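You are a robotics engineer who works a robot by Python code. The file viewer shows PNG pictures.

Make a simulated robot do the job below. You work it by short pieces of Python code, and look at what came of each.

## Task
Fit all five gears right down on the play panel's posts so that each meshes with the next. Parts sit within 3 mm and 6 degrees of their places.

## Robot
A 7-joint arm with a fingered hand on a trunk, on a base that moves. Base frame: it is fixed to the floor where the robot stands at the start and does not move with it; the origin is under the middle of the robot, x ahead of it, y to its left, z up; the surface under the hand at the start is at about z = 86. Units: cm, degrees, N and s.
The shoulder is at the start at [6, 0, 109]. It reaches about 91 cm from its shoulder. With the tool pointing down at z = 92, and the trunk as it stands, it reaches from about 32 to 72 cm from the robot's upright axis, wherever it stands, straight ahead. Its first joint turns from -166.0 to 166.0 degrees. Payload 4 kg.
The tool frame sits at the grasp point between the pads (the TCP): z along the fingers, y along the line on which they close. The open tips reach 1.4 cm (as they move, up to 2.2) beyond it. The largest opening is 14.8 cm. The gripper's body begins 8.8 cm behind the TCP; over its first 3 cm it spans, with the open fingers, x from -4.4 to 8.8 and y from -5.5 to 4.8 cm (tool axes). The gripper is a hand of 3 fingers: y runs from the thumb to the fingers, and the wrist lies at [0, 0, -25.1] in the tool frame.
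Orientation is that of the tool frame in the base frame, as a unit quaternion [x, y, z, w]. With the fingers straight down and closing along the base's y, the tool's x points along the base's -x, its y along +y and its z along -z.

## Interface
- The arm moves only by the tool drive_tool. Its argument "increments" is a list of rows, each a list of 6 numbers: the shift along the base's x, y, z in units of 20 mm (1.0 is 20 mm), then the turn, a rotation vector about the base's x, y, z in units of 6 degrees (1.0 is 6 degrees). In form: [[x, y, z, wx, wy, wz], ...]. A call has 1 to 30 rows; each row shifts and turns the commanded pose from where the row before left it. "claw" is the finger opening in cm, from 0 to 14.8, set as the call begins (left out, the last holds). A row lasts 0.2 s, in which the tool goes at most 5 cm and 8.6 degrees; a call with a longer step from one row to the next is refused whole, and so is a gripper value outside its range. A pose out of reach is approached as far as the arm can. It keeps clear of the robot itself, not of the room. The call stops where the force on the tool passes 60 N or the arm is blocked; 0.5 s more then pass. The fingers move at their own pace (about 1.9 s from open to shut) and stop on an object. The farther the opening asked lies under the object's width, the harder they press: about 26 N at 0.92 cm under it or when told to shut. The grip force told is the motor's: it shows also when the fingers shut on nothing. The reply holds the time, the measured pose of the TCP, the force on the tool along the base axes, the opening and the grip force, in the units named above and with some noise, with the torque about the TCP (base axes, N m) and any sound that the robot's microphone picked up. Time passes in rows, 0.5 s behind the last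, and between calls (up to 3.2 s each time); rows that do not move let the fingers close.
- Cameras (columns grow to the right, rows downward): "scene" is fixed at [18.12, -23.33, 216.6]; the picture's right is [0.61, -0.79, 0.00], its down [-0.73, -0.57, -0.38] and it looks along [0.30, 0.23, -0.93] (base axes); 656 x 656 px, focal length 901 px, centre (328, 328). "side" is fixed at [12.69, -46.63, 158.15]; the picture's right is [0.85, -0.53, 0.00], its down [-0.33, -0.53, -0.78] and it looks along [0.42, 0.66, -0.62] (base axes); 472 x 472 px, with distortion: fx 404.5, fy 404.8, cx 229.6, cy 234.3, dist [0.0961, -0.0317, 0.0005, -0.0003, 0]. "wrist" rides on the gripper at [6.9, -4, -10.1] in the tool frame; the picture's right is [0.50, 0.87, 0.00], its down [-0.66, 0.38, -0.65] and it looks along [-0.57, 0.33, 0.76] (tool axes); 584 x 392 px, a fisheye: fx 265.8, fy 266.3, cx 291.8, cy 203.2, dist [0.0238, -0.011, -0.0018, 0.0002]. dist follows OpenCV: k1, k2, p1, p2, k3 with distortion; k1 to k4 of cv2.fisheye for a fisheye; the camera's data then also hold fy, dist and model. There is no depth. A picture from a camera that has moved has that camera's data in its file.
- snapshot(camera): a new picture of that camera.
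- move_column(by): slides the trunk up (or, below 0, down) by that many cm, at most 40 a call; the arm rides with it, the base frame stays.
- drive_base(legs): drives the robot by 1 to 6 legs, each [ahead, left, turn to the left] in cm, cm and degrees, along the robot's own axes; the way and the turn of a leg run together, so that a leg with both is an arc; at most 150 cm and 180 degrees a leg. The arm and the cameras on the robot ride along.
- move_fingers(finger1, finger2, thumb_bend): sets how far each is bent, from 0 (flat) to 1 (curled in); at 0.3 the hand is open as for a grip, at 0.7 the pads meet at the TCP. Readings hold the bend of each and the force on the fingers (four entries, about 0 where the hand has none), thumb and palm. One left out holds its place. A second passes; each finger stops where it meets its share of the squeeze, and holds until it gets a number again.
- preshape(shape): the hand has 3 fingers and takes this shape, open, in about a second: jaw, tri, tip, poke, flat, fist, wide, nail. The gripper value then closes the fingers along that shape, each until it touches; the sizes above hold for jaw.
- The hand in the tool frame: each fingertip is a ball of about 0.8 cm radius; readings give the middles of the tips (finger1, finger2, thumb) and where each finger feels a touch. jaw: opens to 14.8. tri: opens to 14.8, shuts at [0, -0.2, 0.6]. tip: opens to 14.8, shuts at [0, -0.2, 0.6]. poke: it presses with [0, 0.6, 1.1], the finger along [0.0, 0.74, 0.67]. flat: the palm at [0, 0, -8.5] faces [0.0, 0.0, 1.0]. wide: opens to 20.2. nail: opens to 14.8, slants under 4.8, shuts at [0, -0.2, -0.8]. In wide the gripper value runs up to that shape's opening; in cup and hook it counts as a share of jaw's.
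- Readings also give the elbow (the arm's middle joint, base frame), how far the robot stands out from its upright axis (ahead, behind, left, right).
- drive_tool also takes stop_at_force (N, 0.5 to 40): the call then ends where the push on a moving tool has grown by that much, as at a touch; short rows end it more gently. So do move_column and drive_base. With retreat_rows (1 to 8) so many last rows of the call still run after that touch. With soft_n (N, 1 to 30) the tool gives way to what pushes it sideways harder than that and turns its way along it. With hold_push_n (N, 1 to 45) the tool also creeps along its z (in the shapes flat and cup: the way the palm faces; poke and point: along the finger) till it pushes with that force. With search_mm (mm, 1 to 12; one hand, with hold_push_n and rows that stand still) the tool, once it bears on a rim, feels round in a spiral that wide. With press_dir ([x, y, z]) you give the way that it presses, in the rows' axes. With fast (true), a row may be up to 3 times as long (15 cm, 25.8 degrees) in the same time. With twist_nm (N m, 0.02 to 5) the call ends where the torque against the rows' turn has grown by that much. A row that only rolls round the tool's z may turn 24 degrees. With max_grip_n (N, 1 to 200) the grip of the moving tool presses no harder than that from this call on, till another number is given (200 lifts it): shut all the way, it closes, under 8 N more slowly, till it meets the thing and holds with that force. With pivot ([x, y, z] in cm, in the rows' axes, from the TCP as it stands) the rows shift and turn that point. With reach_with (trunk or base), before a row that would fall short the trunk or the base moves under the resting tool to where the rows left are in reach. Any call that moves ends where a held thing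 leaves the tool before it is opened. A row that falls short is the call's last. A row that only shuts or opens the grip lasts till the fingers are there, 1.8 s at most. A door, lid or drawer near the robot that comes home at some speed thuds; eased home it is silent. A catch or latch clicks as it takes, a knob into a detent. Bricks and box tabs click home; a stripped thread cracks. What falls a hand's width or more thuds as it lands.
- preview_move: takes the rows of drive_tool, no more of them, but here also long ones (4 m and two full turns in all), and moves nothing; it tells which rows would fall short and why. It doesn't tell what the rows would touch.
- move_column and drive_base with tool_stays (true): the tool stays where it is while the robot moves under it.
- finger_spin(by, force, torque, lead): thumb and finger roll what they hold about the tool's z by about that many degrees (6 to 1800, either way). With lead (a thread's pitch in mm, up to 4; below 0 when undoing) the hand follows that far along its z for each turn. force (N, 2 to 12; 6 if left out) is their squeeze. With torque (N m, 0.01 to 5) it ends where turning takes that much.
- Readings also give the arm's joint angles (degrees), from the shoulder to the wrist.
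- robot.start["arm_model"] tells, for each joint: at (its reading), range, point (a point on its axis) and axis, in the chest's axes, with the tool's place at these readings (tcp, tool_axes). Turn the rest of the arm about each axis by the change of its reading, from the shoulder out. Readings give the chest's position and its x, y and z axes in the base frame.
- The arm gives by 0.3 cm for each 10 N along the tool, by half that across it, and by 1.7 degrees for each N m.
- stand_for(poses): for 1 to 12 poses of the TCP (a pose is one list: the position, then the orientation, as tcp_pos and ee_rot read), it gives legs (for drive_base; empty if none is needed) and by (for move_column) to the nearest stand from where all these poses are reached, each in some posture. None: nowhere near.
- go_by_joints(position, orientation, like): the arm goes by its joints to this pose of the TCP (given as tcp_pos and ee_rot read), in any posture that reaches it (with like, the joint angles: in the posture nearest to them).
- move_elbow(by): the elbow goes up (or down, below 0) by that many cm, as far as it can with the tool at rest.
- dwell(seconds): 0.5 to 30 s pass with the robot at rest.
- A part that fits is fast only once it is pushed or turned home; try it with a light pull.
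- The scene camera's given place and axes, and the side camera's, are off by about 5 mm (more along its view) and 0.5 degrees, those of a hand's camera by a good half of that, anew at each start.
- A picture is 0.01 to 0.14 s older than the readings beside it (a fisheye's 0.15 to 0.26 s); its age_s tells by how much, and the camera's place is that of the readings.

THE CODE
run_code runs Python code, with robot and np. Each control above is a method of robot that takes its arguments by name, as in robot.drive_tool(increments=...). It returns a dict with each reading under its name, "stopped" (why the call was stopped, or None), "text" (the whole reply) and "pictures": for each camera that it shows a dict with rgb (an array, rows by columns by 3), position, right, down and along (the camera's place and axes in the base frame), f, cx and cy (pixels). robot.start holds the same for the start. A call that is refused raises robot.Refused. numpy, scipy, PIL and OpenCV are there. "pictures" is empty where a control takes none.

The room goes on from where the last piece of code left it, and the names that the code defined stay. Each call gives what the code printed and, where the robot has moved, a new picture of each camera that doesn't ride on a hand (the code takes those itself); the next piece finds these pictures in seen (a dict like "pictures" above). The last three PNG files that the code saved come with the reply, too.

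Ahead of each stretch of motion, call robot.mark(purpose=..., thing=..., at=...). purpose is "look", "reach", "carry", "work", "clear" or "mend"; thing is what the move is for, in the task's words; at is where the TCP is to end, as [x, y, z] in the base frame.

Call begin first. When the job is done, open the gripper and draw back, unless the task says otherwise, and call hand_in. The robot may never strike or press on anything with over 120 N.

Request:
begin()

```text
The code runs in /workdir/runs/start0.
clock: 0.0
tcp_pos: [39.59, 25.07, 114.1]
ee_rot: [-0.001, 1.0, 0.0, 0.0]
force: [0.4, -0.1, 0.0]
moment: [0.02, 0.01, 0.04]
finger_gap: 14.8
grasp_force: 0.0
shape: jaw
bend: [0.3, 0.3, 0.3]
finger forces: [0.0, 0.0, 0.0, 0.0, 0.0, 0.0]
fingertips: [[7.14, 4.13, 0.67], [-7.06, 4.07, 0.64], [0.02, -8.27, 0.58]]
joint angles: [-20.3, 10.3, 19.2, 90.8, -3.4, 79.4, -50.1]
elbow: [14.4, 4.66, 141.37]
trunk travel left (down, up): [-52.5, 6.5]
robot x, y, heading: [-0.14, 0.23, 0.1]
stands out: [47.8, 28.5, 33.0, 26.1]
chest position: [0.08, -0.03, 108.87]
chest axes: [[1.0, 0.0, 0.0], [0.0, 1.0, -0.0001], [0.0, 0.0001, 1.0]]
at 0 s; pictures: scene, side
```

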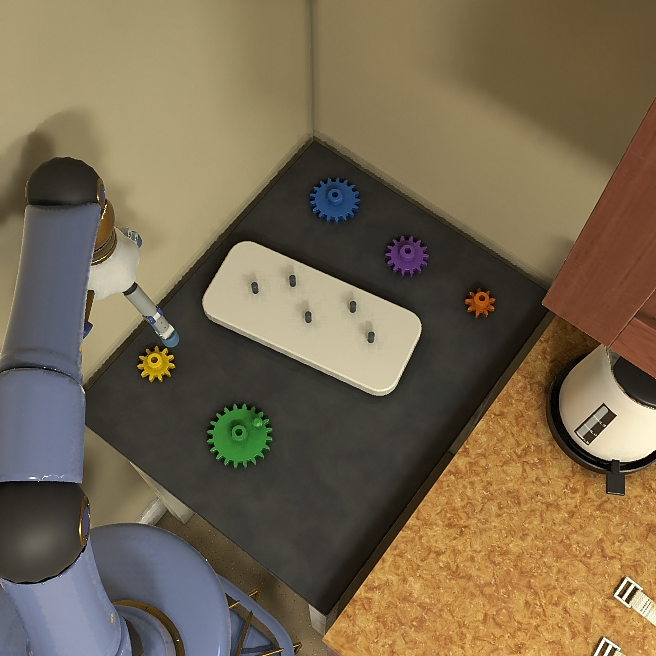

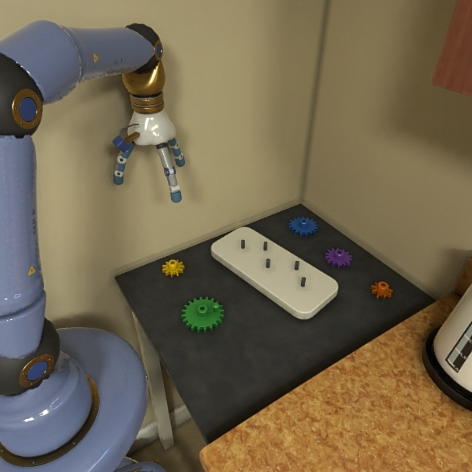

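```python
import cv2, json
from PIL import Image
print(robot.start.keys())
for k,v in robot.start.items():
    if k not in('pictures','text'): print(k,v)
P=robot.start['pictures']
for c in P:
    print(c,{k:v for k,v in P[c].items() if k!='rgb'})
def crop(rgb,x0,y0,x1,y1,s,name):
    im=cv2.resize(rgb[y0:y1,x0:x1],None,fx=s,fy=s,interpolation=cv2.INTER_CUBIC)
    Image.fromarray(im).save(name)
crop(P['scene']['rgb'],120,160,520,480,3,'a.png')
crop(P['side']['rgb'],140,200,410,350,4,'b.png')
w=robot.snapshot(camera='wrist')
print(w.keys())
W=w['pictures']['wrist']
print({k:v for k,v in W.items() if k!='rgb'})
crop(W['rgb'],0,0,584,392,2,'c.png')
```

```text
dict_keys(['stopped', 'text', 'clock', 'tcp_pos', 'ee_rot', 'force', 'moment', 'finger_gap', 'grasp_force', 'shape', 'bend', 'finger forces', 'fingertips', 'joint angles', 'elbow', 'trunk travel left (down, up)', 'robot x, y, heading', 'stands out', 'chest position', 'chest axes', 'pictures', 'arm_model'])
stopped None
clock 0.0
tcp_pos [39.59, 25.07, 114.1]
ee_rot [-0.001, 1.0, 0.0, 0.0]
force [0.4, -0.1, 0.0]
moment [0.02, 0.01, 0.04]
finger_gap 14.8
grasp_force 0.0
shape jaw
bend [0.3, 0.3, 0.3]
finger forces [0.0, 0.0, 0.0, 0.0, 0.0, 0.0]
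fingertips [[7.14, 4.13, 0.67], [-7.06, 4.07, 0.64], [0.02, -8.27, 0.58]]
joint angles [-20.3, 10.3, 19.2, 90.8, -3.4, 79.4, -50.1]
elbow [14.4, 4.66, 141.37]
trunk travel left (down, up) [-52.5, 6.5]
robot x, y, heading [-0.14, 0.23, 0.1]
stands out [47.8, 28.5, 33.0, 26.1]
chest position [0.08, -0.03, 108.87]
chest axes [[1.0, 0.0, 0.0], [0.0, 1.0, -0.0001], [0.0, 0.0001, 1.0]]
arm_model {'at': [-20.32, 10.35, 19.16, 90.83, -3.41, 79.38, -50.14], 'range': [[-164.0, 164.0], [-84.0, 118.0], [-147.0, 147.0], [2.0, 147.0], [-164.0, 164.0], [-115.0, 115.0], [-172.0, 172.0]], 'point': [[6.0, -0.01, -16.17], [6.0, -0.01, 0.02], [7.7, 0.62, 9.95], [14.43, 4.38, 32.51], [22.9, 11.16, 34.19], [39.5, 25.01, 30.15], [39.5, 25.01, 23.15]], 'axis': [[0.0, 0.0001, -1.0], [-0.3473, 0.9377, 0.0001], [0.1684, 0.0623, 0.9837], [-0.6309, 0.7736, 0.059], [0.7549, 0.6296, -0.1838], [-0.6404, 0.768, 0.0005], [0.0, 0.0007, -1.0]], 'slides': [False, False, False, False, False, False, False], 'tcp': [39.5, 25.02, 5.08], 'tool_axes': [[-1.0, 0.0006, 0.0], [0.0006, 1.0, 0.0007], [0.0, 0.0007, -1.0]]}
scene {'position': array([ 18.12, -23.33, 216.6 ]), 'right': array([ 0.6141, -0.7893,  0.    ]), 'down': array([-0.7313, -0.5689, -0.3762]), 'along': array([ 0.2969,  0.231 , -0.9265]), 'f': 901.2, 'cx': 328.0, 'cy': 328.0, 'age_s': 0.081}
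wrist {'position': array([ 32.71,  21.15, 124.12]), 'right': array([-4.997e-01,  8.662e-01,  4.000e-04]), 'down': array([0.6558, 0.3781, 0.6535]), 'along': array([ 0.5659,  0.3267, -0.757 ]), 'f': 265.8, 'cx': 291.8, 'cy': 203.2, 'fy': 266.3, 'dist': array([ 0.0238, -0.011 , -0.0018,  0.0002]), 'model': 'fisheye', 'age_s': 0.224}
side {'position': array([ 12.69, -46.63, 158.15]), 'right': array([ 0.8457, -0.5336,  0.    ]), 'down': array([-0.332 , -0.5261, -0.783 ]), 'along': array([ 0.4178,  0.6622, -0.6221]), 'f': 404.5, 'cx': 229.6, 'cy': 234.3, 'fy': 404.8, 'dist': array([ 0.0961, -0.0317,  0.0005, -0.0003,  0.    ]), 'model': 'radial', 'age_s': 0.073}
dict_keys(['stopped', 'text', 'taken', 'pictures'])
{'position': array([ 32.71,  21.15, 124.12]), 'right': array([-4.997e-01,  8.662e-01,  4.000e-04]), 'down': array([0.6558, 0.3781, 0.6535]), 'along': array([ 0.5659,  0.3267, -0.757 ]), 'f': 265.8, 'cx': 291.8, 'cy': 203.2, 'fy': 266.3, 'dist': array([ 0.0238, -0.011 , -0.0018,  0.0002]), 'model': 'fisheye', 'age_s': 0.224}
at 0 s; pictures: a.png, b.png, c.png
```

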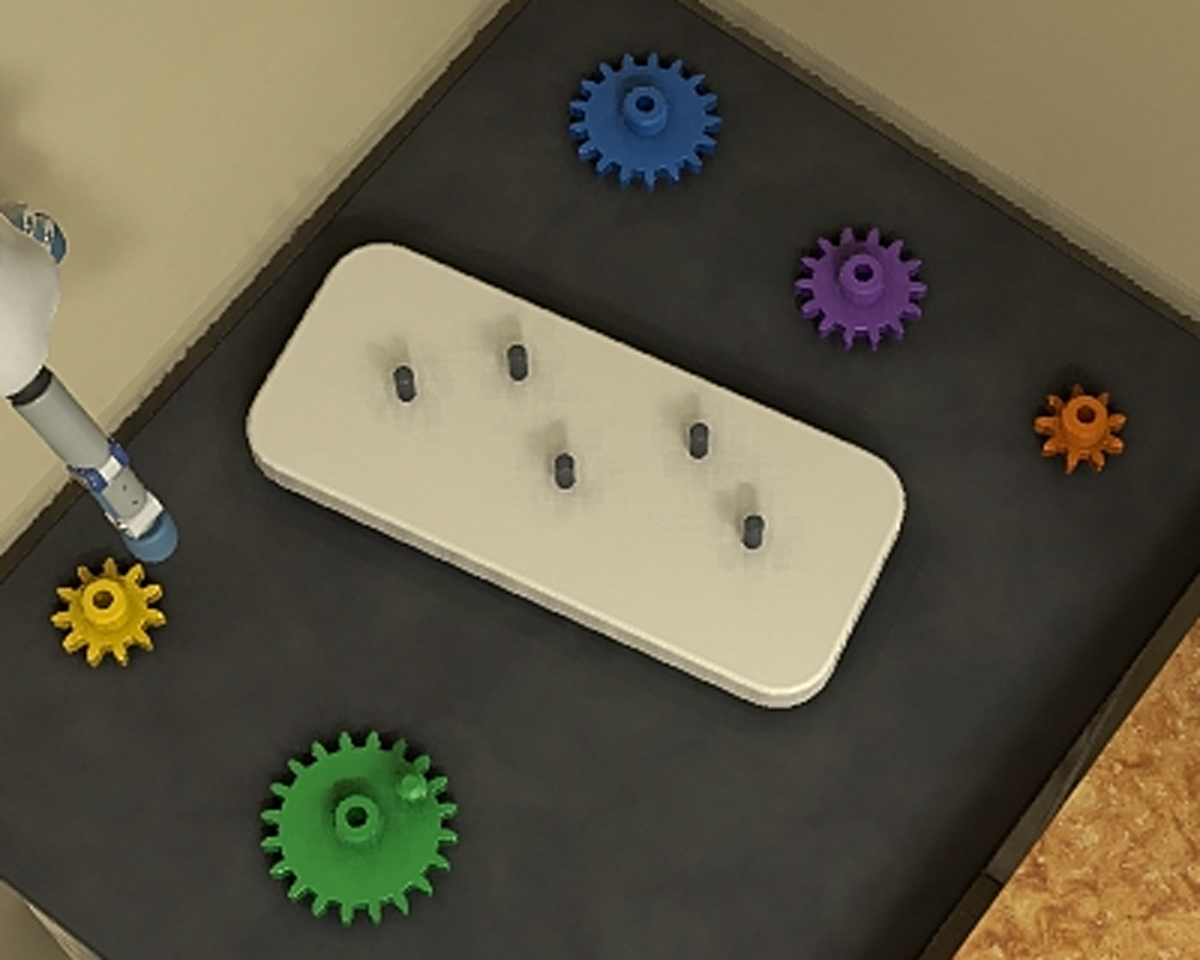

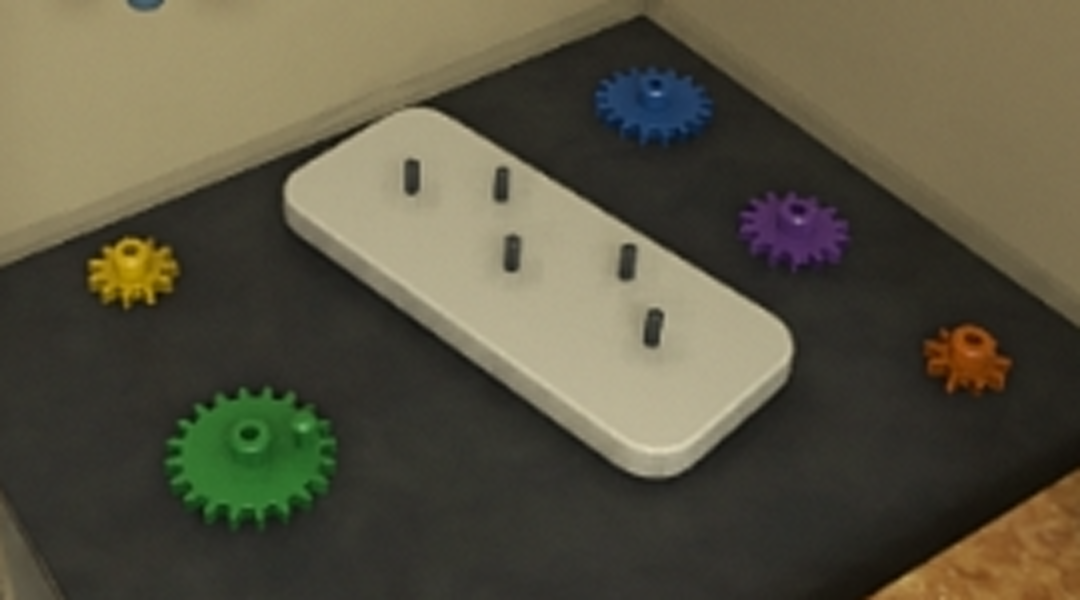

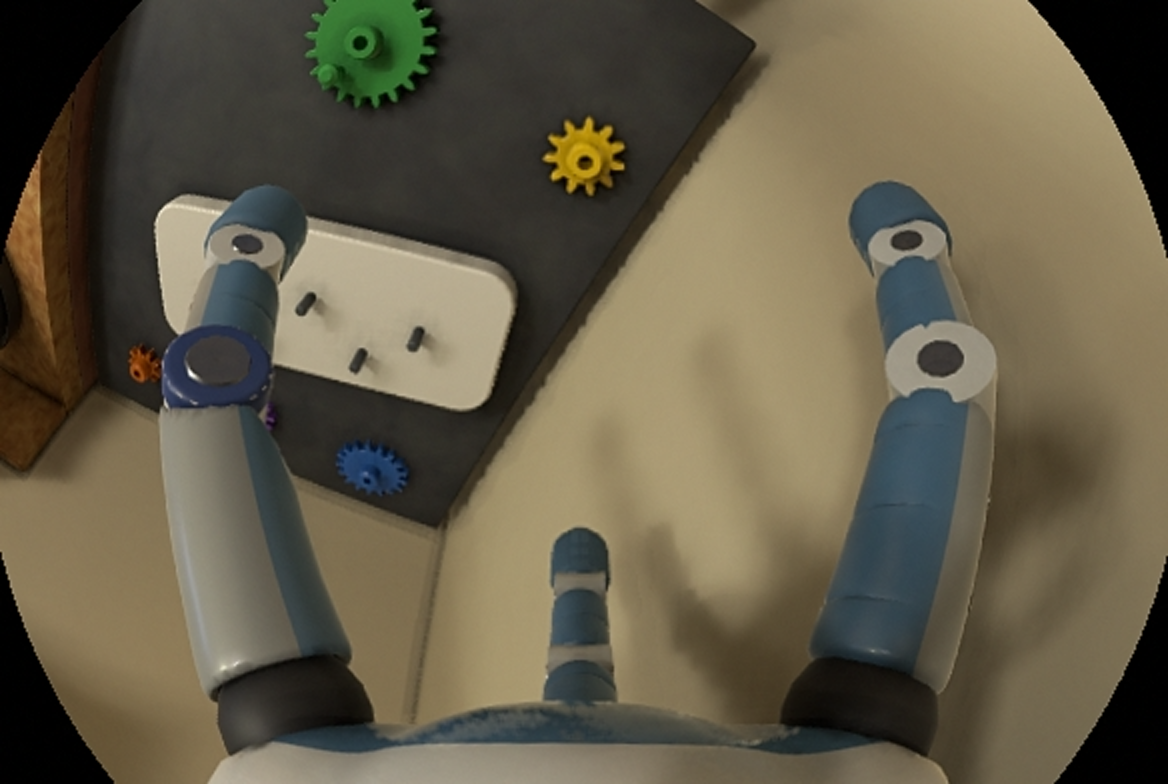

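```python
from scipy.spatial.transform import Rotation as Rot
from scipy.optimize import least_squares
def snap(c,n=1):
    ps=[robot.snapshot(camera=c)['pictures'][c] for i in range(n)]
    p=dict(ps[-1]); p['rgb']=np.mean([q['rgb'].astype(np.float32) for q in ps],0)
    if n>1: p['sd']=np.std([q['rgb'].astype(np.float32) for q in ps],0).mean()
    return p
def Rc(c): return np.array([c['right'],c['down'],c['along']])
def proj(c,X):
    X=np.atleast_2d(np.array(X,float)); q=(X-c['position'])@Rc(c).T
    m=c.get('model'); fy=c.get('fy',c['f'])
    if m=='fisheye':
        r=np.hypot(q[:,0],q[:,1]); th=np.arctan2(r,q[:,2]); k=c['dist']
        td=th*(1+k[0]*th**2+k[1]*th**4+k[2]*th**6+k[3]*th**8)
        x=q[:,0]/np.maximum(r,1e-9)*td; y=q[:,1]/np.maximum(r,1e-9)*td
    else:
        x=q[:,0]/q[:,2]; y=q[:,1]/q[:,2]
        if m=='radial':
            k1,k2,p1,p2,k3=c['dist']; r2=x*x+y*y; s=1+k1*r2+k2*r2**2+k3*r2**3
            x,y=x*s+2*p1*x*y+p2*(r2+2*x*x), y*s+p1*(r2+2*y*y)+2*p2*x*y
    return np.c_[c['f']*x+c['cx'],fy*y+c['cy']]
def ray(c,uv):
    uv=np.atleast_2d(np.array(uv,float)); m=c.get('model'); fy=c.get('fy',c['f'])
    K=np.array([[c['f'],0,c['cx']],[0,fy,c['cy']],[0,0,1]])
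    if m=='fisheye':
        x=(uv[:,0]-c['cx'])/c['f']; y=(uv[:,1]-c['cy'])/fy; td=np.hypot(x,y); th=td.copy(); k=c['dist']
        for i in range(20): th=td/(1+k[0]*th**2+k[1]*th**4+k[2]*th**6+k[3]*th**8)
        d=np.c_[x/np.maximum(td,1e-9)*np.sin(th),y/np.maximum(td,1e-9)*np.sin(th),np.cos(th)]
    else:
        n=cv2.undistortPoints(uv.reshape(-1,1,2),K,np.array(c['dist']) if m=='radial' else None).reshape(-1,2)
        d=np.c_[n,np.ones(len(n))]
    d=d@Rc(c); return d/np.linalg.norm(d,axis=1,keepdims=True)
def onz(c,uv,z):
    d=ray(c,uv); t=(z-c['position'][2])/d[:,2]; return c['position']+d*t[:,None]
def tri(obs):
    A=np.zeros((3,3));b=np.zeros(3)
    for c,uv in obs:
        d=ray(c,uv)[0]; M=np.eye(3)-np.outer(d,d); A+=M; b+=M@c['position']
    X=np.linalg.solve(A,b); return X,[np.round(proj(c,X)[0]-uv,1) for c,uv in obs]
def u8(a): return np.clip(a,0,255).astype(np.uint8)
def zoom(c,cx,cy,h,s,gamma=1):
    # pixel (cx,cy) at centre
    M=np.array([[s,0,h*s-s*cx],[0,s,h*s-s*cy]],float)
    im=cv2.warpAffine(c['rgb'].astype(np.float32),M,(2*h*s,2*h*s),flags=cv2.INTER_CUBIC)
    return u8(255*(np.clip(im,0,255)/255)**gamma)
S0=snap('scene',8); D0=snap('side',8); W0=snap('wrist',8)
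print(S0['sd'],D0['sd'],W0['sd'])
gs={'green':(239,435),'blue':(335,200),'purple':(407,256),'yellow':(156,364),'orange':(480,303)}
ims=[zoom(S0,*gs[g],40,6,0.7) for g in gs]
ims.append(zoom(S0,310,305,80,3,1))
Image.fromarray(np.vstack([np.hstack(ims[:3]),np.hstack(ims[3:])])).save('a.png')
gd={'green':(203,314),'blue':(303,226),'purple':(338,257),'yellow':(173,268),'orange':(382,290)}
ims=[zoom(D0,*gd[g],30,8,0.7) for g in gd]
ims.append(zoom(D0,273,265,40,6,1))
Image.fromarray(np.vstack([np.hstack(ims[:3]),np.hstack(ims[3:])])).save('b.png')
ims=[zoom(W0,186,30,40,6,.7),zoom(W0,292,78,40,6,.7),zoom(W0,186,234,40,6,.7),zoom(W0,182,168,40,6,.7)]
Image.fromarray(np.vstack([np.hstack(ims[:2]),np.hstack(ims[2:])])).save('c.png')
```

```text
0.70431525 0.7219571 3.3114152
at 0 s; pictures: a.png, b.png, c.png
```

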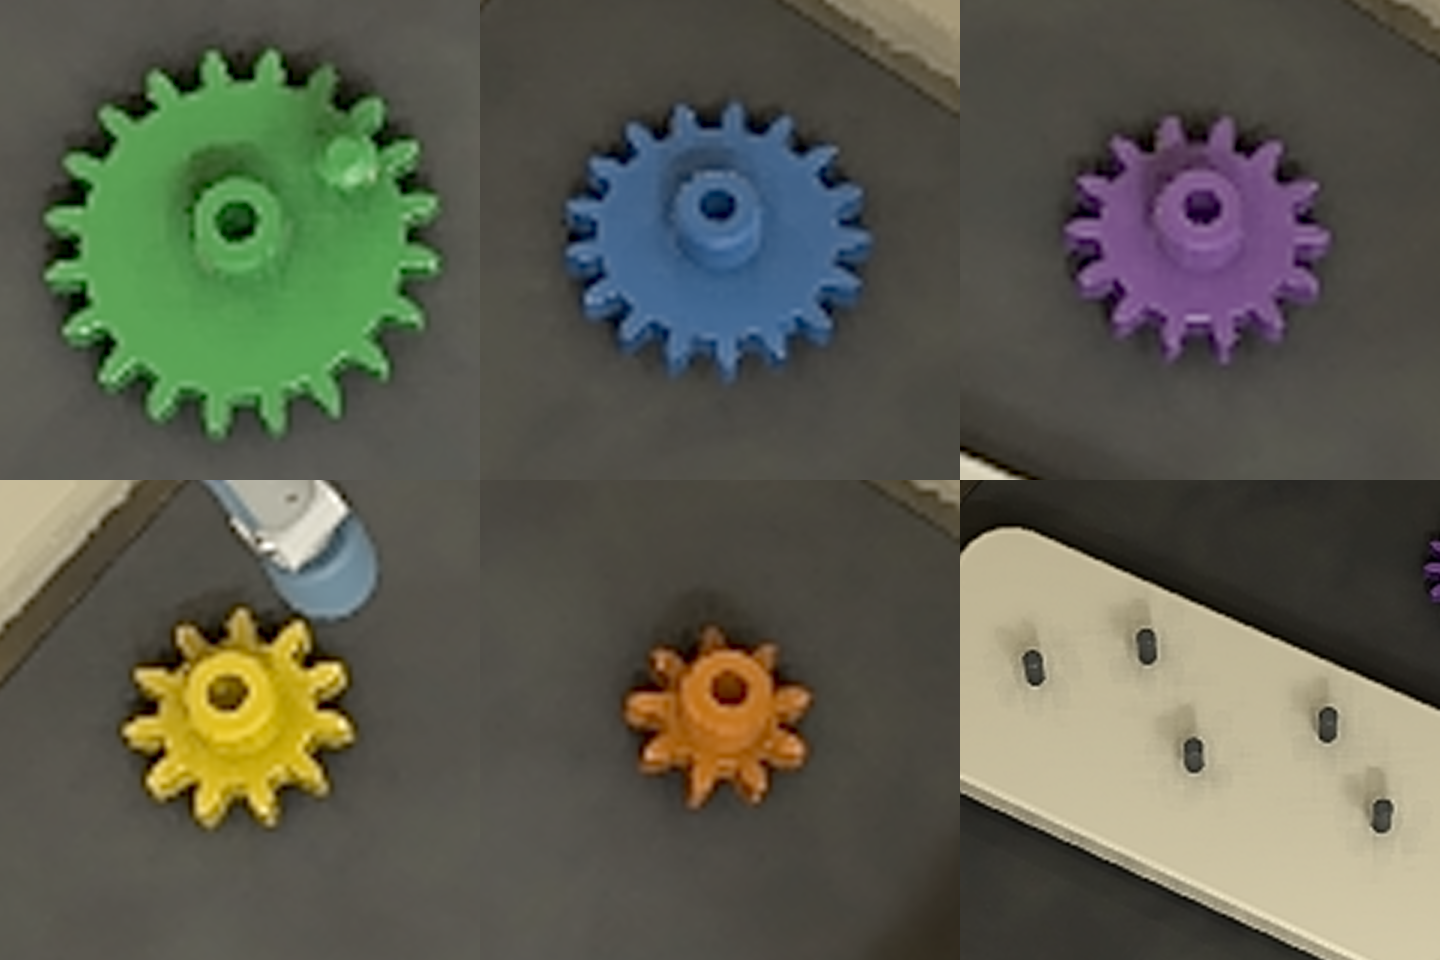

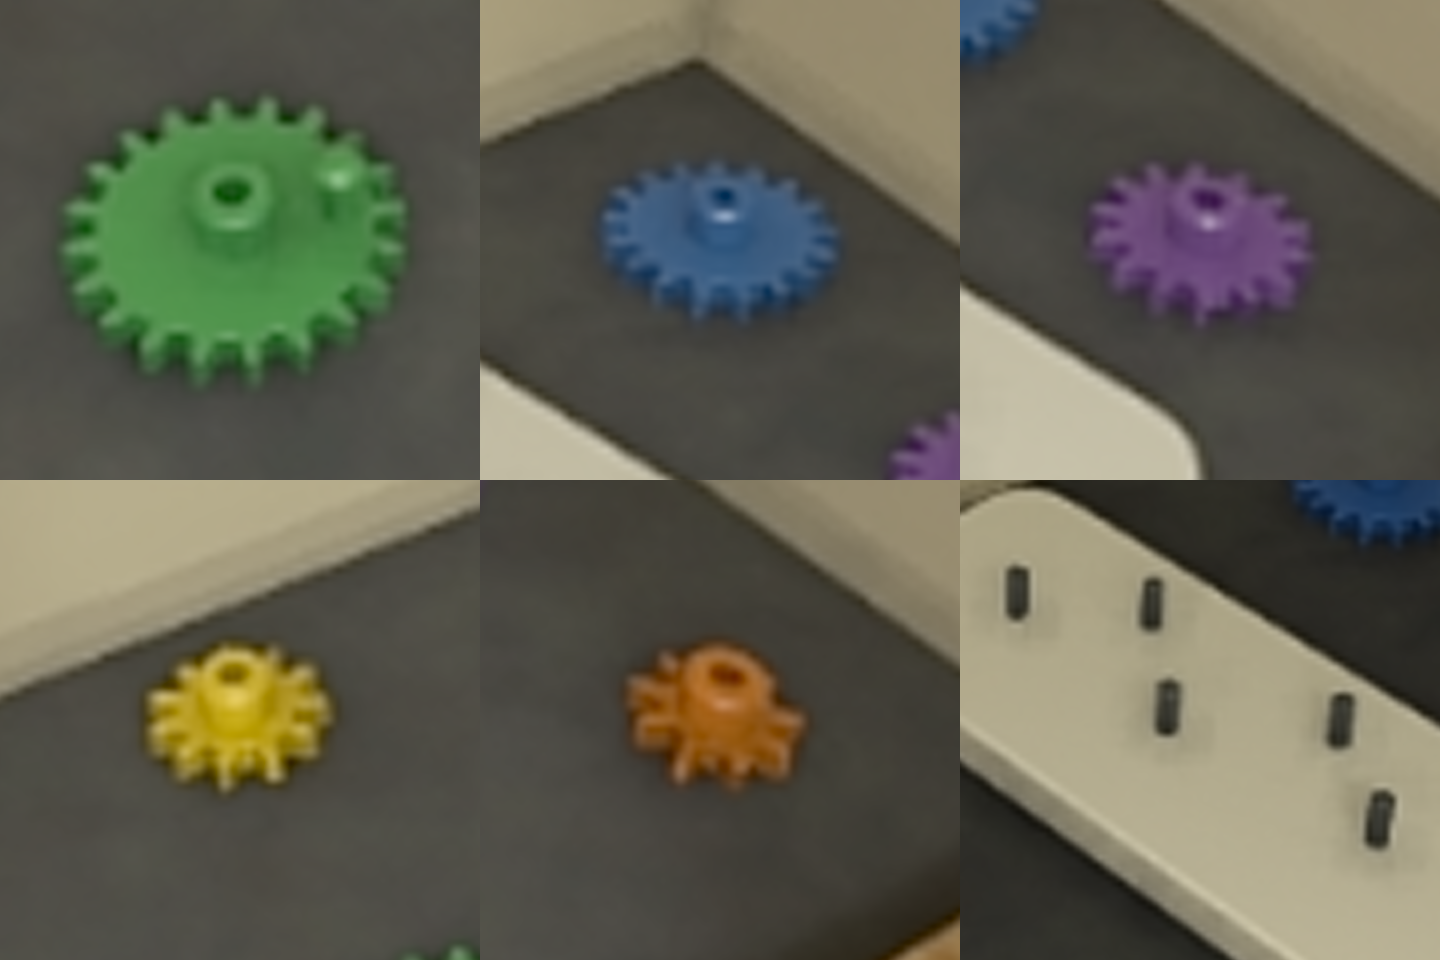

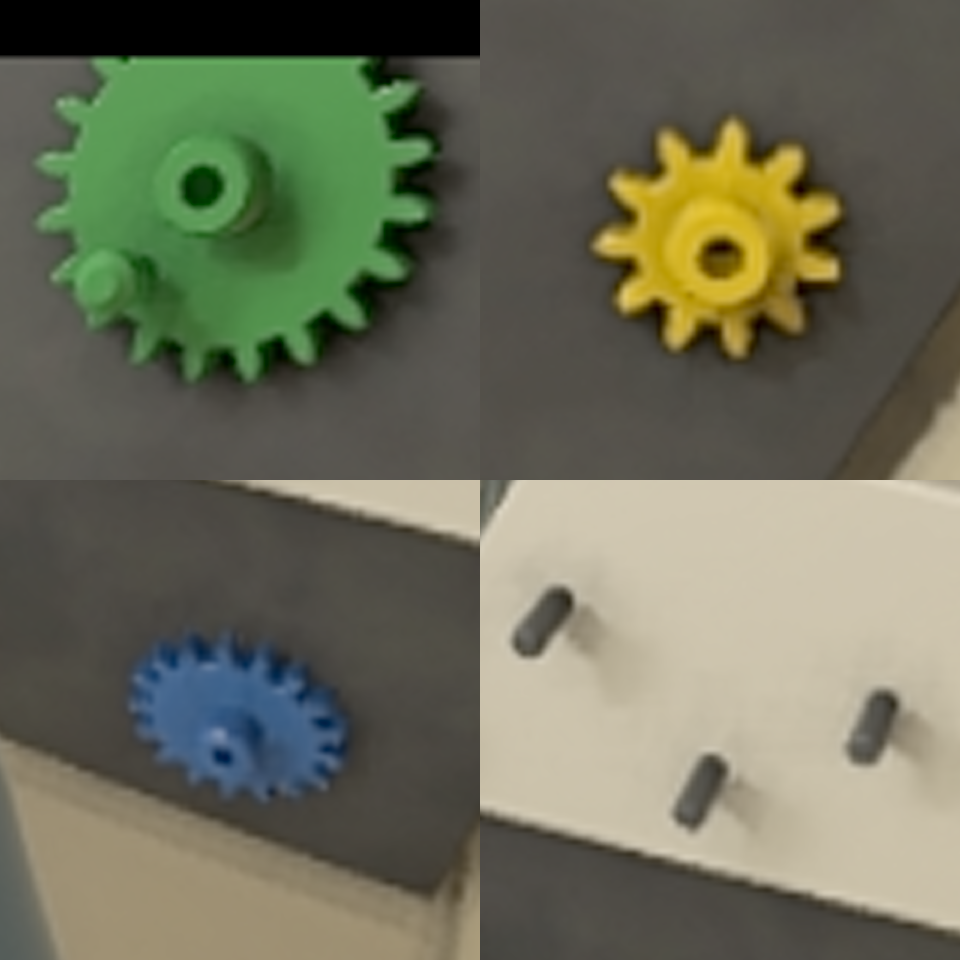

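```python
def zp(cx,cy,h,s,ox,oy,px,py): return (cx+(px-ox-h*s)/s, cy+(py-oy-h*s)/s)
hubS={'green':zp(239,435,40,6,0,0,236,221),'blue':zp(335,200,40,6,480,0,716,204),'purple':zp(407,256,40,6,960,0,1203,207),'yellow':zp(156,364,40,6,0,480,227,691),'orange':zp(480,303,40,6,480,480,729,686)}
hubD={'green':zp(203,314,30,8,0,0,232,191),'blue':zp(303,226,30,8,480,0,723,196),'purple':zp(338,257,30,8,960,0,1208,200),'yellow':zp(173,268,30,8,0,480,233,672),'orange':zp(382,290,30,8,480,480,726,674)}
hubW={'green':zp(186,30,40,6,0,0,202,186),'yellow':zp(292,78,40,6,480,0,719,258),'blue':zp(186,234,40,6,0,480,222,755)}
for g in hubS:
    o=[(S0,hubS[g]),(D0,hubD[g])]
    print(g,*tri(o))
    if g in hubW: print('   ',*tri(o+[(W0,hubW[g])]))
pS=[zp(310,305,80,3,960,480,*p) for p in [(1033,667),(1146,646),(1193,755),(1328,724),(1382,816)]]
pD=[zp(273,265,40,6,960,480,*p) for p in [(1017,593),(1152,604),(1168,707),(1341,720),(1380,819)]]
pW=[zp(182,168,40,6,480,480,*p) for p in [(872,727),(700,791),(543,621)]]
PP=[]
for i in range(5):
    o=[(S0,pS[i]),(D0,pD[i])]
    X,r=tri(o);print(i,X,r);PP.append(X)
    if i<3: print('   ',*tri(o+[(W0,pW[i])]))
PP=np.array(PP)
Q=onz(S0,pS,89.5)
print(Q)
print(np.round(np.linalg.norm(Q[:,None]-Q[None],axis=2),2))
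# table corners, walls
print(onz(S0,[(315,139),(548,296),(84,390),(85,425),(325,615)],86))
```

```text
green [38.9792749   8.40367638 88.92109408] [array([ 6. , -3.2]), array([-4.4,  0.6])]
    [39.32173977  8.63383383 88.53392834] [array([ 6.5, -5.2]), array([-3.5,  0.5]), array([ 1.3, -3.3])]
blue [79.02084128 21.33442514 89.31720233] [array([ 6.9, -1.9]), array([-4.2,  0.2])]
    [79.08510648 21.4055375  89.21826921] [array([ 6.8, -2.1]), array([-4.2,  0.2]), array([-0.1, -0. ])]
purple [77.8261517   5.90761563 89.42658981] [array([ 6.6, -1.4]), array([-4.3, -0. ])]
yellow [39.9361614  25.79612289 88.79377637] [array([ 6.3, -3.5]), array([-4.3,  0.7])]
    [40.17634922 25.78359575 88.84511968] [array([ 7.4, -4.8]), array([-3.4,  0.2]), array([ 2., -3.])]
orange [78.07379836 -7.92267561 89.65411723] [array([ 6.4, -0.8]), array([-4.6, -0.3])]
0 [57.86960935 20.69747126 90.46297603] [array([ 6.5, -2.6]), array([-4.2,  0.4])]
    [57.94572204 20.70317136 90.61008452] [array([ 6.8, -3.4]), array([-3.9, -0.2]), array([ 0.2, -1.8])]
1 [62.22973497 16.74818387 90.72187474] [array([ 6.5, -2.3]), array([-4.1,  0.3])]
    [62.4009789  16.92063301 90.59855945] [array([ 6.4, -3.4]), array([-4.,  0.]), array([-0.3, -1.4])]
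2 [58.91127478 11.06962933 90.76091883] [array([ 6.5, -2.3]), array([-4.3,  0.3])]
    [59.19253097 11.33568551 90.47185162] [array([ 6.3, -3.8]), array([-4. ,  0.1]), array([-0.3, -1.9])]
3 [64.36309606  6.66723774 90.85220544] [array([ 6.4, -1.8]), array([-4.2,  0.1])]
4 [61.98965259  1.47782561 90.91858798] [array([ 6.4, -1.8]), array([-4.4,  0.1])]
[[57.20646615 21.55436921 89.5       ]
 [61.7271478  17.69358828 89.5       ]
 [58.41625668 11.96397827 89.5       ]
 [64.01543083  7.57358419 89.5       ]
 [61.65965286  2.34936752 89.5       ]]
[[ 0.    5.94  9.67 15.55 19.71]
 [ 5.94  0.    6.62 10.38 15.34]
 [ 9.67  6.62  0.    7.12 10.15]
 [15.55 10.38  7.12  0.    5.73]
 [19.71 15.34 10.15  5.73  0.  ]]
[[ 86.13312755  32.40063404  86.        ]
 [ 85.73835467 -14.96066502  86.        ]
 [ 29.13441171  32.28500903  86.        ]
 [ 25.22416432  28.34239076  86.        ]
 [ 25.85420047 -16.78279223  86.        ]]
at 0 s; pictures: none, as the robot has not moved
```

```python
Image.fromarray(cv2.resize(u8(255*(S0['rgb'][380:656,0:400]/255)**.7),None,fx=3,fy=3,interpolation=cv2.INTER_CUBIC)).save('a.png')
Image.fromarray(cv2.resize(u8(255*(D0['rgb'][230:472,0:300]/255)**.7),None,fx=4,fy=4,interpolation=cv2.INTER_CUBIC)).save('b.png')
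def qdown(yaw):  # yaw about base z from the start orientation
    return (Rot.from_euler('z',yaw,degrees=True)*Rot.from_quat([0,1,0,0])).as_quat()
for yaw in (0,-30,30,-60):
    poses=[[*p,*qdown(yaw)] for p in [(79,21.5,88.5),(78,6,88.5),(78,-8,88.5),(79,21.5,97),(58,21,92),(62,2,92)]]
    r=robot.stand_for(poses=poses); print(yaw,r)
poses=[[*p,*qdown(0)] for p in [(79,21.5,88.5),(78,6,88.5),(78,-8,88.5),(79,21.5,97),(58,21,92),(62,2,92),(39,8.5,88.5),(40,26,88.5)]]
print(robot.stand_for(poses=poses))
```

```text
0 {'stopped': None, 'text': 'legs: None\nby: None', 'legs': None, 'by': None, 'pictures': {}}
-30 {'stopped': None, 'text': 'legs: None\nby: None', 'legs': None, 'by': None, 'pictures': {}}
30 {'stopped': None, 'text': 'legs: None\nby: None', 'legs': None, 'by': None, 'pictures': {}}
-60 {'stopped': None, 'text': 'legs: None\nby: None', 'legs': None, 'by': None, 'pictures': {}}
{'stopped': None, 'text': 'legs: None\nby: None', 'legs': None, 'by': None, 'pictures': {}}
at 0 s; pictures: scene, side, a.png, b.png
```

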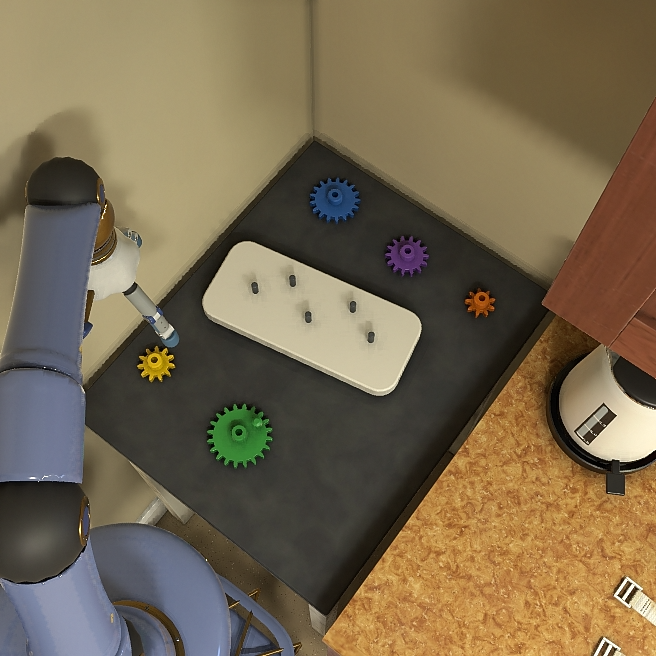

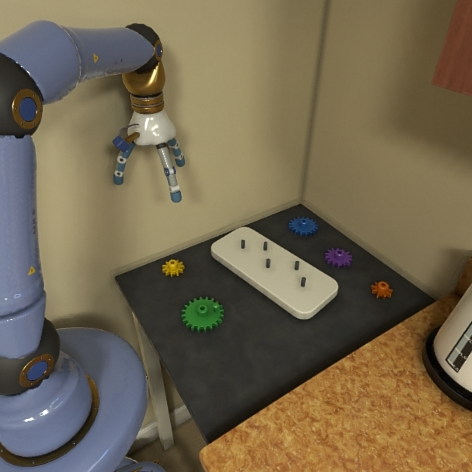

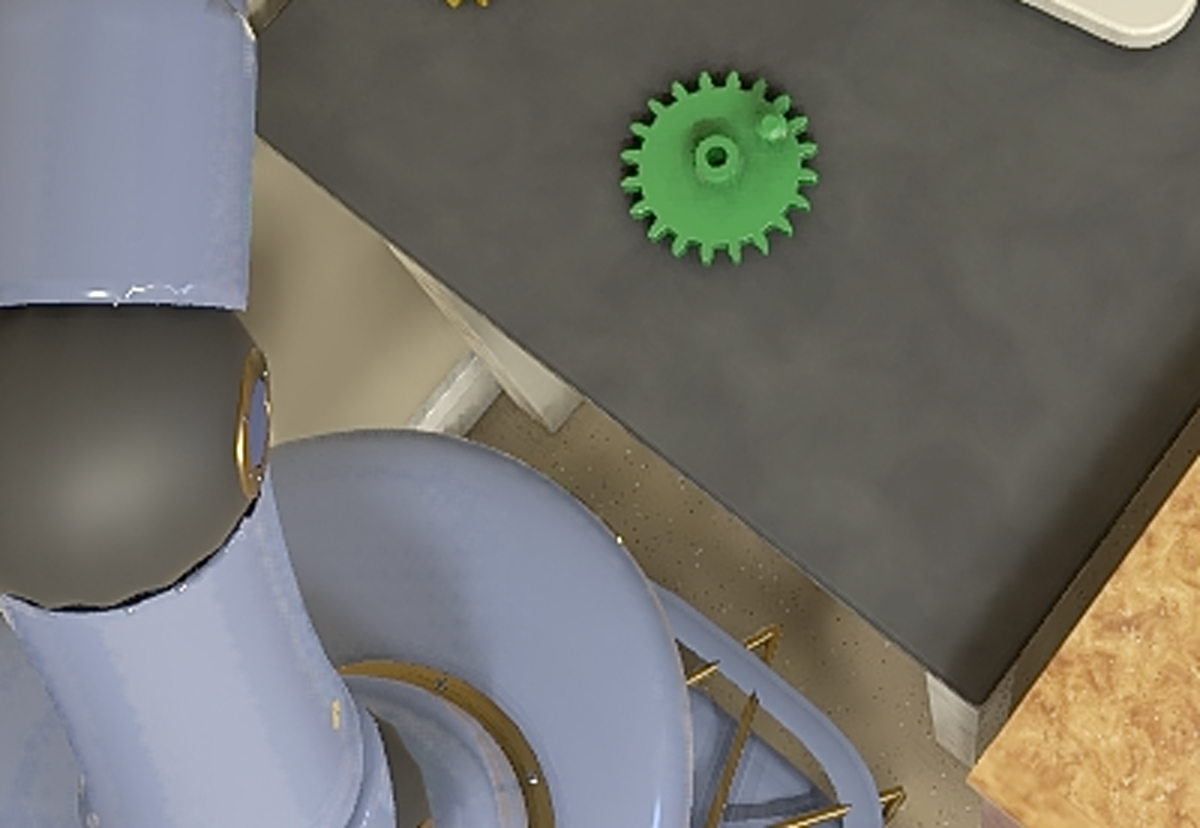

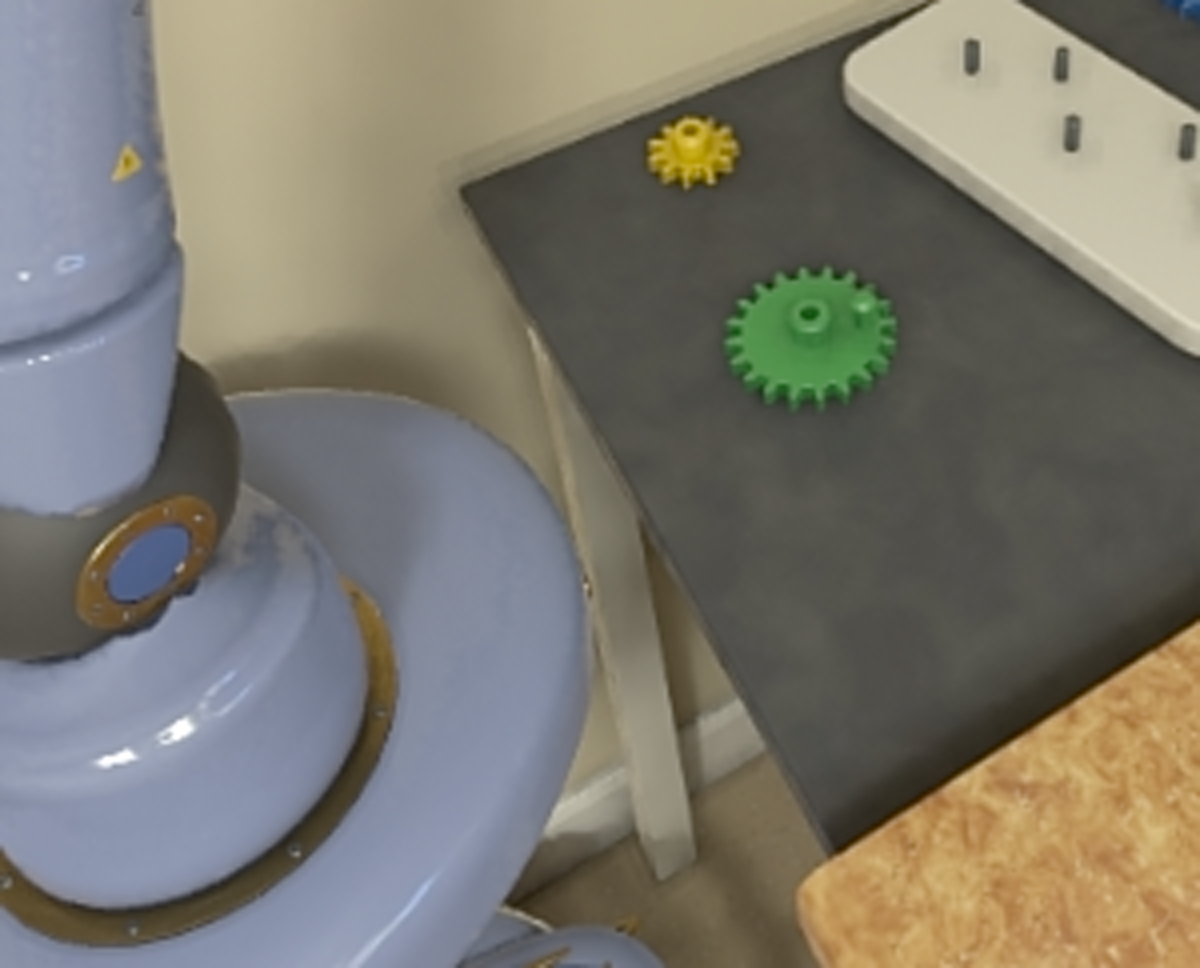

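```python
for p in [(79,21.5,88.5),(78,6,88.5),(78,-8,88.5),(64,7.5,92),(39,8.5,88.5)]:
    r=robot.stand_for(poses=[[*p,*qdown(0)]]); print(p,r['text'].replace('\n',' '))
cur=np.array(robot.start['tcp_pos'])
for p in [(79,21.5,88.5),(78,6,88.5),(78,-8,88.5),(64,7.5,92),(40,26,88.5)]:
    r=robot.preview_move(increments=[[*((np.array(p)-cur)/2),0,0,0]]); print(p,r['text'])
for z in (0,15,25,35):
    print(z,np.round(onz(S0,[(665/3,380+590/3),(760/3,380+665/3),(840/3,380+735/3),(875/3,380+790/3),(778/3,380+630/3),(902/3,380+792/3)],z),1).tolist())
for z in (85,88,91):
    print(z,np.round(onz(S0,[(300/3,380+440/3),(400/3,380+430/3),(520/3,380+460/3),(620/3,380+540/3),(680/3,380+650/3),(695/3,380+780/3)],z),1).tolist())
    print(z,np.round(onz(D0,[(230/4,230+395/4),(400/4,230+398/4),(520/4,230+470/4),(585/4,230+590/4),(580/4,230+720/4),(520/4,230+870/4)],z),1).tolist())
print(tri([(S0,(778/3,380+630/3)),(D0,(637/4,230+920/4))]))
print(tri([(S0,(970/3,380+775/3)),(D0,(800/4,230+895/4))]))
print(tri([(S0,(555/3,380+430/3)),(D0,(662/4,230+880/4))]))
print(tri([(S0,(315,139)),(D0,(140+645/4,200+16/4))]))
```

```text
(79, 21.5, 88.5) legs: None by: None
(78, 6, 88.5) legs: None by: None
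(78, -8, 88.5) legs: None by: None
(64, 7.5, 92) legs: [] by: 0.0
(39, 8.5, 88.5) legs: [] by: 0.0
(79, 21.5, 88.5) would fall short: row 1 (row 1: the arm is stretched; short by 13.7 cm and 0.0 degrees; no clear posture reaches the last pose from here; it does with the base 20.0 cm ahead and 0.0 to the left; with reach_with the robot looks for a place from which the rows are in reach)
fingertips at the last pose, as now bent (base frame): [[71.8, 25.6, 87.9], [86.0, 25.6, 87.9], [78.9, 13.3, 87.9]]
(78, 6, 88.5) would fall short: row 1 (row 1: the arm is stretched; short by 8.8 cm and 0.0 degrees; no clear posture reaches the last pose from here; it does with the base 20.0 cm ahead and 0.0 to the left; it does with the tool turned by [0.0, -30.0, 0.0] degrees about the base axes; with reach_with the robot looks for a place from which the rows are in reach)
fingertips at the last pose, as now bent (base frame): [[70.8, 10.1, 87.9], [85.0, 10.1, 87.9], [77.9, -2.2, 87.9]]
(78, -8, 88.5) would fall short: row 1 (row 1: the arm is stretched; short by 8.9 cm and 0.0 degrees; no clear posture reaches the last pose from here; it does with the base 20.0 cm ahead and 0.0 to the left; it does with the tool turned by [0.0, -30.0, 0.0] degrees about the base axes; with reach_with the robot looks for a place from which the rows are in reach)
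fingertips at the last pose, as now bent (base frame): [[70.8, -3.9, 87.9], [85.0, -3.9, 87.9], [77.9, -16.2, 87.9]]
(64, 7.5, 92) every row is in reach
fingertips at the last pose, as now bent (base frame): [[56.8, 11.6, 91.4], [71.0, 11.6, 91.4], [63.9, -0.7, 91.4]]
(40, 26, 88.5) every row is in reach
fingertips at the last pose, as now bent (base frame): [[32.8, 30.1, 87.9], [47.0, 30.1, 87.9], [39.9, 17.8, 87.9]]
0 [[22.9, 11.8, 0.0], [23.1, 2.4, 0.0], [22.9, -5.7, 0.0], [21.4, -10.3, 0.0], [26.0, 3.0, 0.0], [22.6, -12.0, 0.0]]
15 [[22.6, 9.4, 15.0], [22.8, 0.6, 15.0], [22.6, -6.9, 15.0], [21.2, -11.2, 15.0], [25.4, 1.1, 15.0], [22.3, -12.8, 15.0]]
25 [[22.3, 7.8, 25.0], [22.5, -0.6, 25.0], [22.3, -7.7, 25.0], [21.1, -11.8, 25.0], [25.1, -0.1, 25.0], [22.1, -13.3, 25.0]]
35 [[22.1, 6.1, 35.0], [22.3, -1.8, 35.0], [22.1, -8.5, 35.0], [20.9, -12.4, 35.0], [24.7, -1.3, 35.0], [21.9, -13.8, 35.0]]
85 [[15.6, 16.5, 85.0], [18.9, 13.0, 85.0], [21.4, 7.5, 85.0], [21.5, 1.2, 85.0], [19.4, -4.3, 85.0], [15.4, -8.6, 85.0]]
85 [[11.7, 23.2, 85.0], [19.4, 17.9, 85.0], [23.2, 9.8, 85.0], [23.4, 1.4, 85.0], [20.6, -4.7, 85.0], [15.9, -9.4, 85.0]]
88 [[15.6, 15.6, 88.0], [18.9, 12.2, 88.0], [21.3, 6.8, 88.0], [21.4, 0.6, 88.0], [19.3, -4.7, 88.0], [15.5, -8.9, 88.0]]
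88 [[11.8, 20.3, 88.0], [19.1, 15.2, 88.0], [22.8, 7.5, 88.0], [22.9, -0.6, 88.0], [20.3, -6.4, 88.0], [15.8, -10.9, 88.0]]
91 [[15.7, 14.7, 91.0], [18.8, 11.3, 91.0], [21.2, 6.1, 91.0], [21.3, 0.1, 91.0], [19.3, -5.2, 91.0], [15.5, -9.3, 91.0]]
91 [[11.8, 17.4, 91.0], [18.9, 12.6, 91.0], [22.4, 5.2, 91.0], [22.5, -2.6, 91.0], [20.0, -8.1, 91.0], [15.7, -12.5, 91.0]]
(array([22.47134125, -4.54075995, 63.44776919]), [array([-5.6,  5.2]), array([ 5.4, -2.4])])
(array([ 23.81931259, -18.92007142,  90.7672512 ]), [array([ 4.8, -3.2]), array([-4.8,  1.2])])
(array([28.56413426, 25.9539483 ,  0.98377364]), [array([ 6.4, -4.2]), array([-4.9,  1.3])])
(array([87.17285674, 31.62204032, 86.09421208]), [array([ 7.3, -2. ]), array([-4.2,  0.2])])
at 0 s; pictures: scene, side
```

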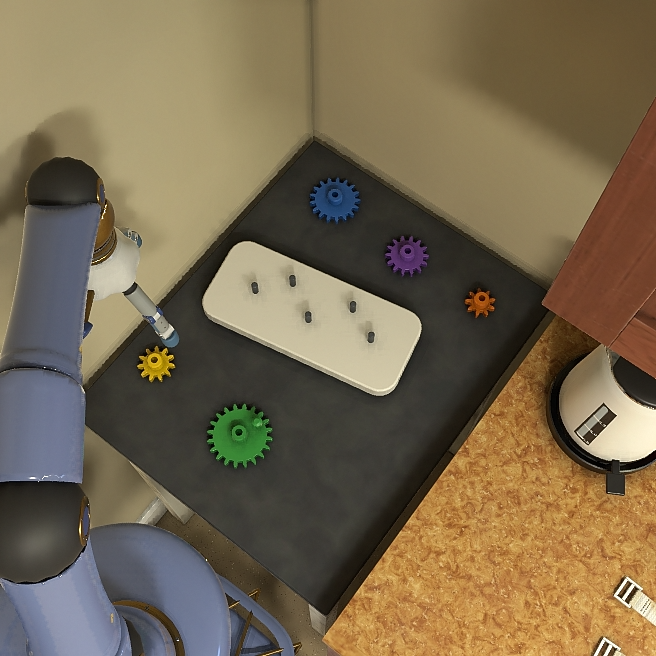

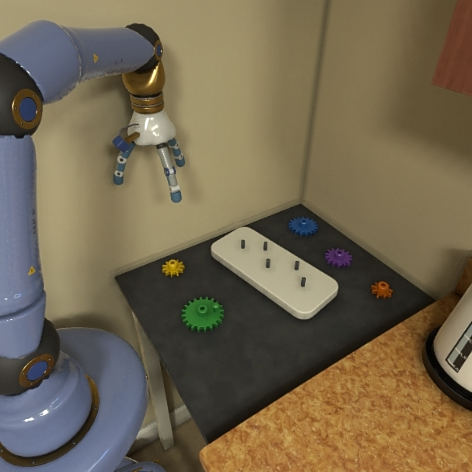

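```python
R0=Rot.from_quat([0,1,0,0])
def Rlean(az,tilt,yaw):
    # fingers point outward along azimuth az by tilt; yaw about vertical applied first
    a=np.radians(az); ax=np.array([np.sin(a),-np.cos(a),0])
    return Rot.from_rotvec(ax*np.radians(tilt))*Rot.from_euler('z',yaw,degrees=True)*R0
print(Rlean(0,30,0).apply([0,0,1]))
for nm,p in [('blue',(79,21.5,88.5)),('purple',(78,6,88.5)),('orange',(78,-8,88.5))]:
    az=np.degrees(np.arctan2(p[1],p[0]-6))
    for t in (5,10,14,18,22,26,30,34):
        r=robot.stand_for(poses=[[*p,*Rlean(az,t,az).as_quat()]]); print(nm,t,r['text'].replace('\n',' '))
```

```text
[ 0.5        0.        -0.8660254]
blue 5 legs: None by: None
blue 10 legs: None by: None
blue 14 legs: None by: None
blue 18 legs: None by: None
blue 22 legs: None by: None
blue 26 legs: None by: None
blue 30 legs: None by: None
blue 34 legs: [] by: 0.0
purple 5 legs: None by: None
purple 10 legs: None by: None
purple 14 legs: None by: None
purple 18 legs: None by: None
purple 22 legs: [] by: 0.0
purple 26 legs: [] by: 0.0
purple 30 legs: [] by: 0.0
purple 34 legs: [] by: 0.0
orange 5 legs: None by: None
orange 10 legs: None by: None
orange 14 legs: None by: None
orange 18 legs: None by: None
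orange 22 legs: None by: None
orange 26 legs: [] by: 0.0
orange 30 legs: [] by: 0.0
orange 34 legs: [] by: 0.0
at 0 s; pictures: scene, side
```

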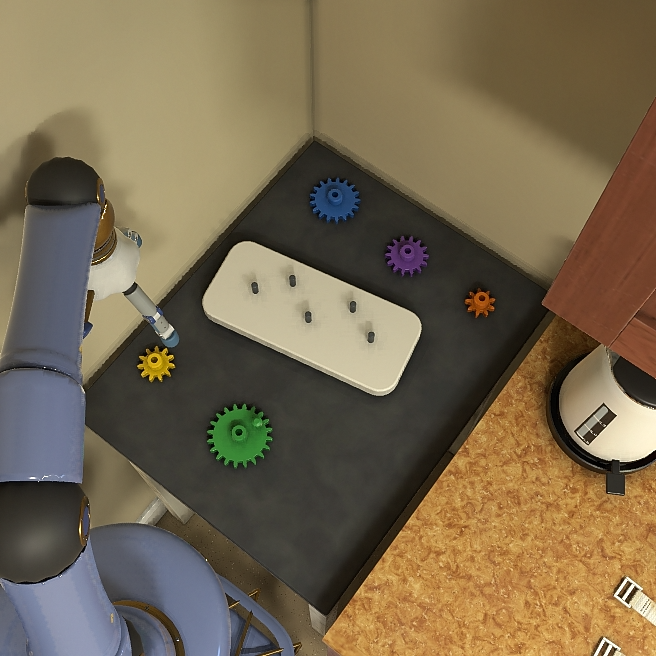

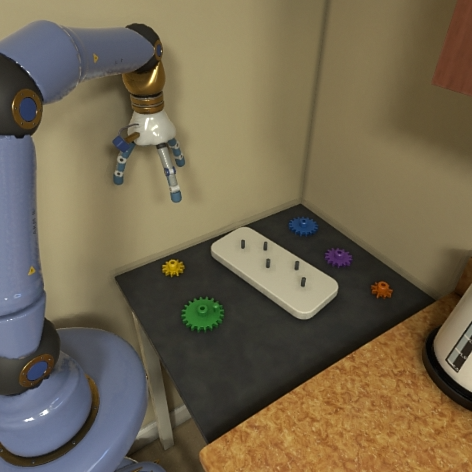

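```python
def prev(p,R,cur=np.array(robot.start['tcp_pos']),Rcur=R0):
    rv=np.degrees((R*Rcur.inv()).as_rotvec())
    return robot.preview_move(increments=[[*((np.array(p)-cur)/2),*(rv/6)]])
for x in (68,69,70,71,72,73,75):
    print(x,prev((x,0,88.5),R0)['text'].split('\n')[0][:150])
for nm,p in [('blue',(79,21.5,88.5)),('purple',(78,6,88.5)),('orange',(78,-8,88.5))]:
    az=np.degrees(np.arctan2(p[1],p[0]-6))
    for t in range(12,36,2):
        tx=prev(p,Rlean(az,t,az))['text'].split('\n')[0]
        if 'every' in tx: print(nm,t);break
        else: print('  ',t,tx[:110])
print(np.round(onz(S0,[(203,300),(228,250),(247,241),(415,315),(422,328),(396,385),(380,391),(208,314)],88.7),1))
print(tri([(S0,(902/3,380+792/3)),(D0,(637/4,230+920/4))]))
print(tri([(S0,(778/3,380+630/3)),(D0,(575/4,230+950/4))]))
```

```text
68 every row is in reach
69 every row is in reach
70 every row is in reach
71 every row is in reach
72 every row is in reach
73 would fall short: row 1 (row 1: the arm is stretched; short by 0.9 cm and 0.0 degrees; no clear posture reaches the last pose from here; it does with 
75 would fall short: row 1 (row 1: the arm is stretched; short by 3.9 cm and 0.0 degrees; no clear posture reaches the last pose from here; it does with 
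   12 would fall short: row 1 (row 1: the arm is stretched; short by 7.2 cm and 3.0 degrees; no clear posture reache
   14 would fall short: row 1 (row 1: the arm is stretched; short by 5.9 cm and 3.0 degrees; no clear posture reache
   16 would fall short: row 1 (row 1: the arm is stretched; short by 4.6 cm and 2.0 degrees; no clear posture reache
   18 would fall short: row 1 (row 1: the arm is stretched; short by 3.2 cm and 2.0 degrees; no clear posture reache
   20 would fall short: row 1 (row 1: the arm is stretched; short by 1.7 cm and 1.0 degrees; no clear posture reache
blue 22
   12 would fall short: row 1 (row 1: the arm is stretched; short by 0.9 cm and 0.0 degrees; no clear posture reache
purple 14
   12 would fall short: row 1 (row 1: the arm is stretched; short by 1.3 cm and 0.0 degrees; no clear posture reache
orange 14
[[50.9 26.7 88.7]
 [59.9 29.3 88.7]
 [63.  27.9 88.7]
 [69.  -0.7 88.7]
 [67.9 -2.8 88.7]
 [58.1 -5.1 88.7]
 [55.9 -3.8 88.7]
 [49.6 24.6 88.7]]
(array([ 19.77889283, -16.55045658,  90.41062739]), [array([-5.5,  5.2]), array([ 6. , -2.6])])
(array([20.70491515, -4.78833249, 65.1333766 ]), [array([-12.2,  14.1]), array([13.1, -7.7])])
at 0 s; pictures: scene, side
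```

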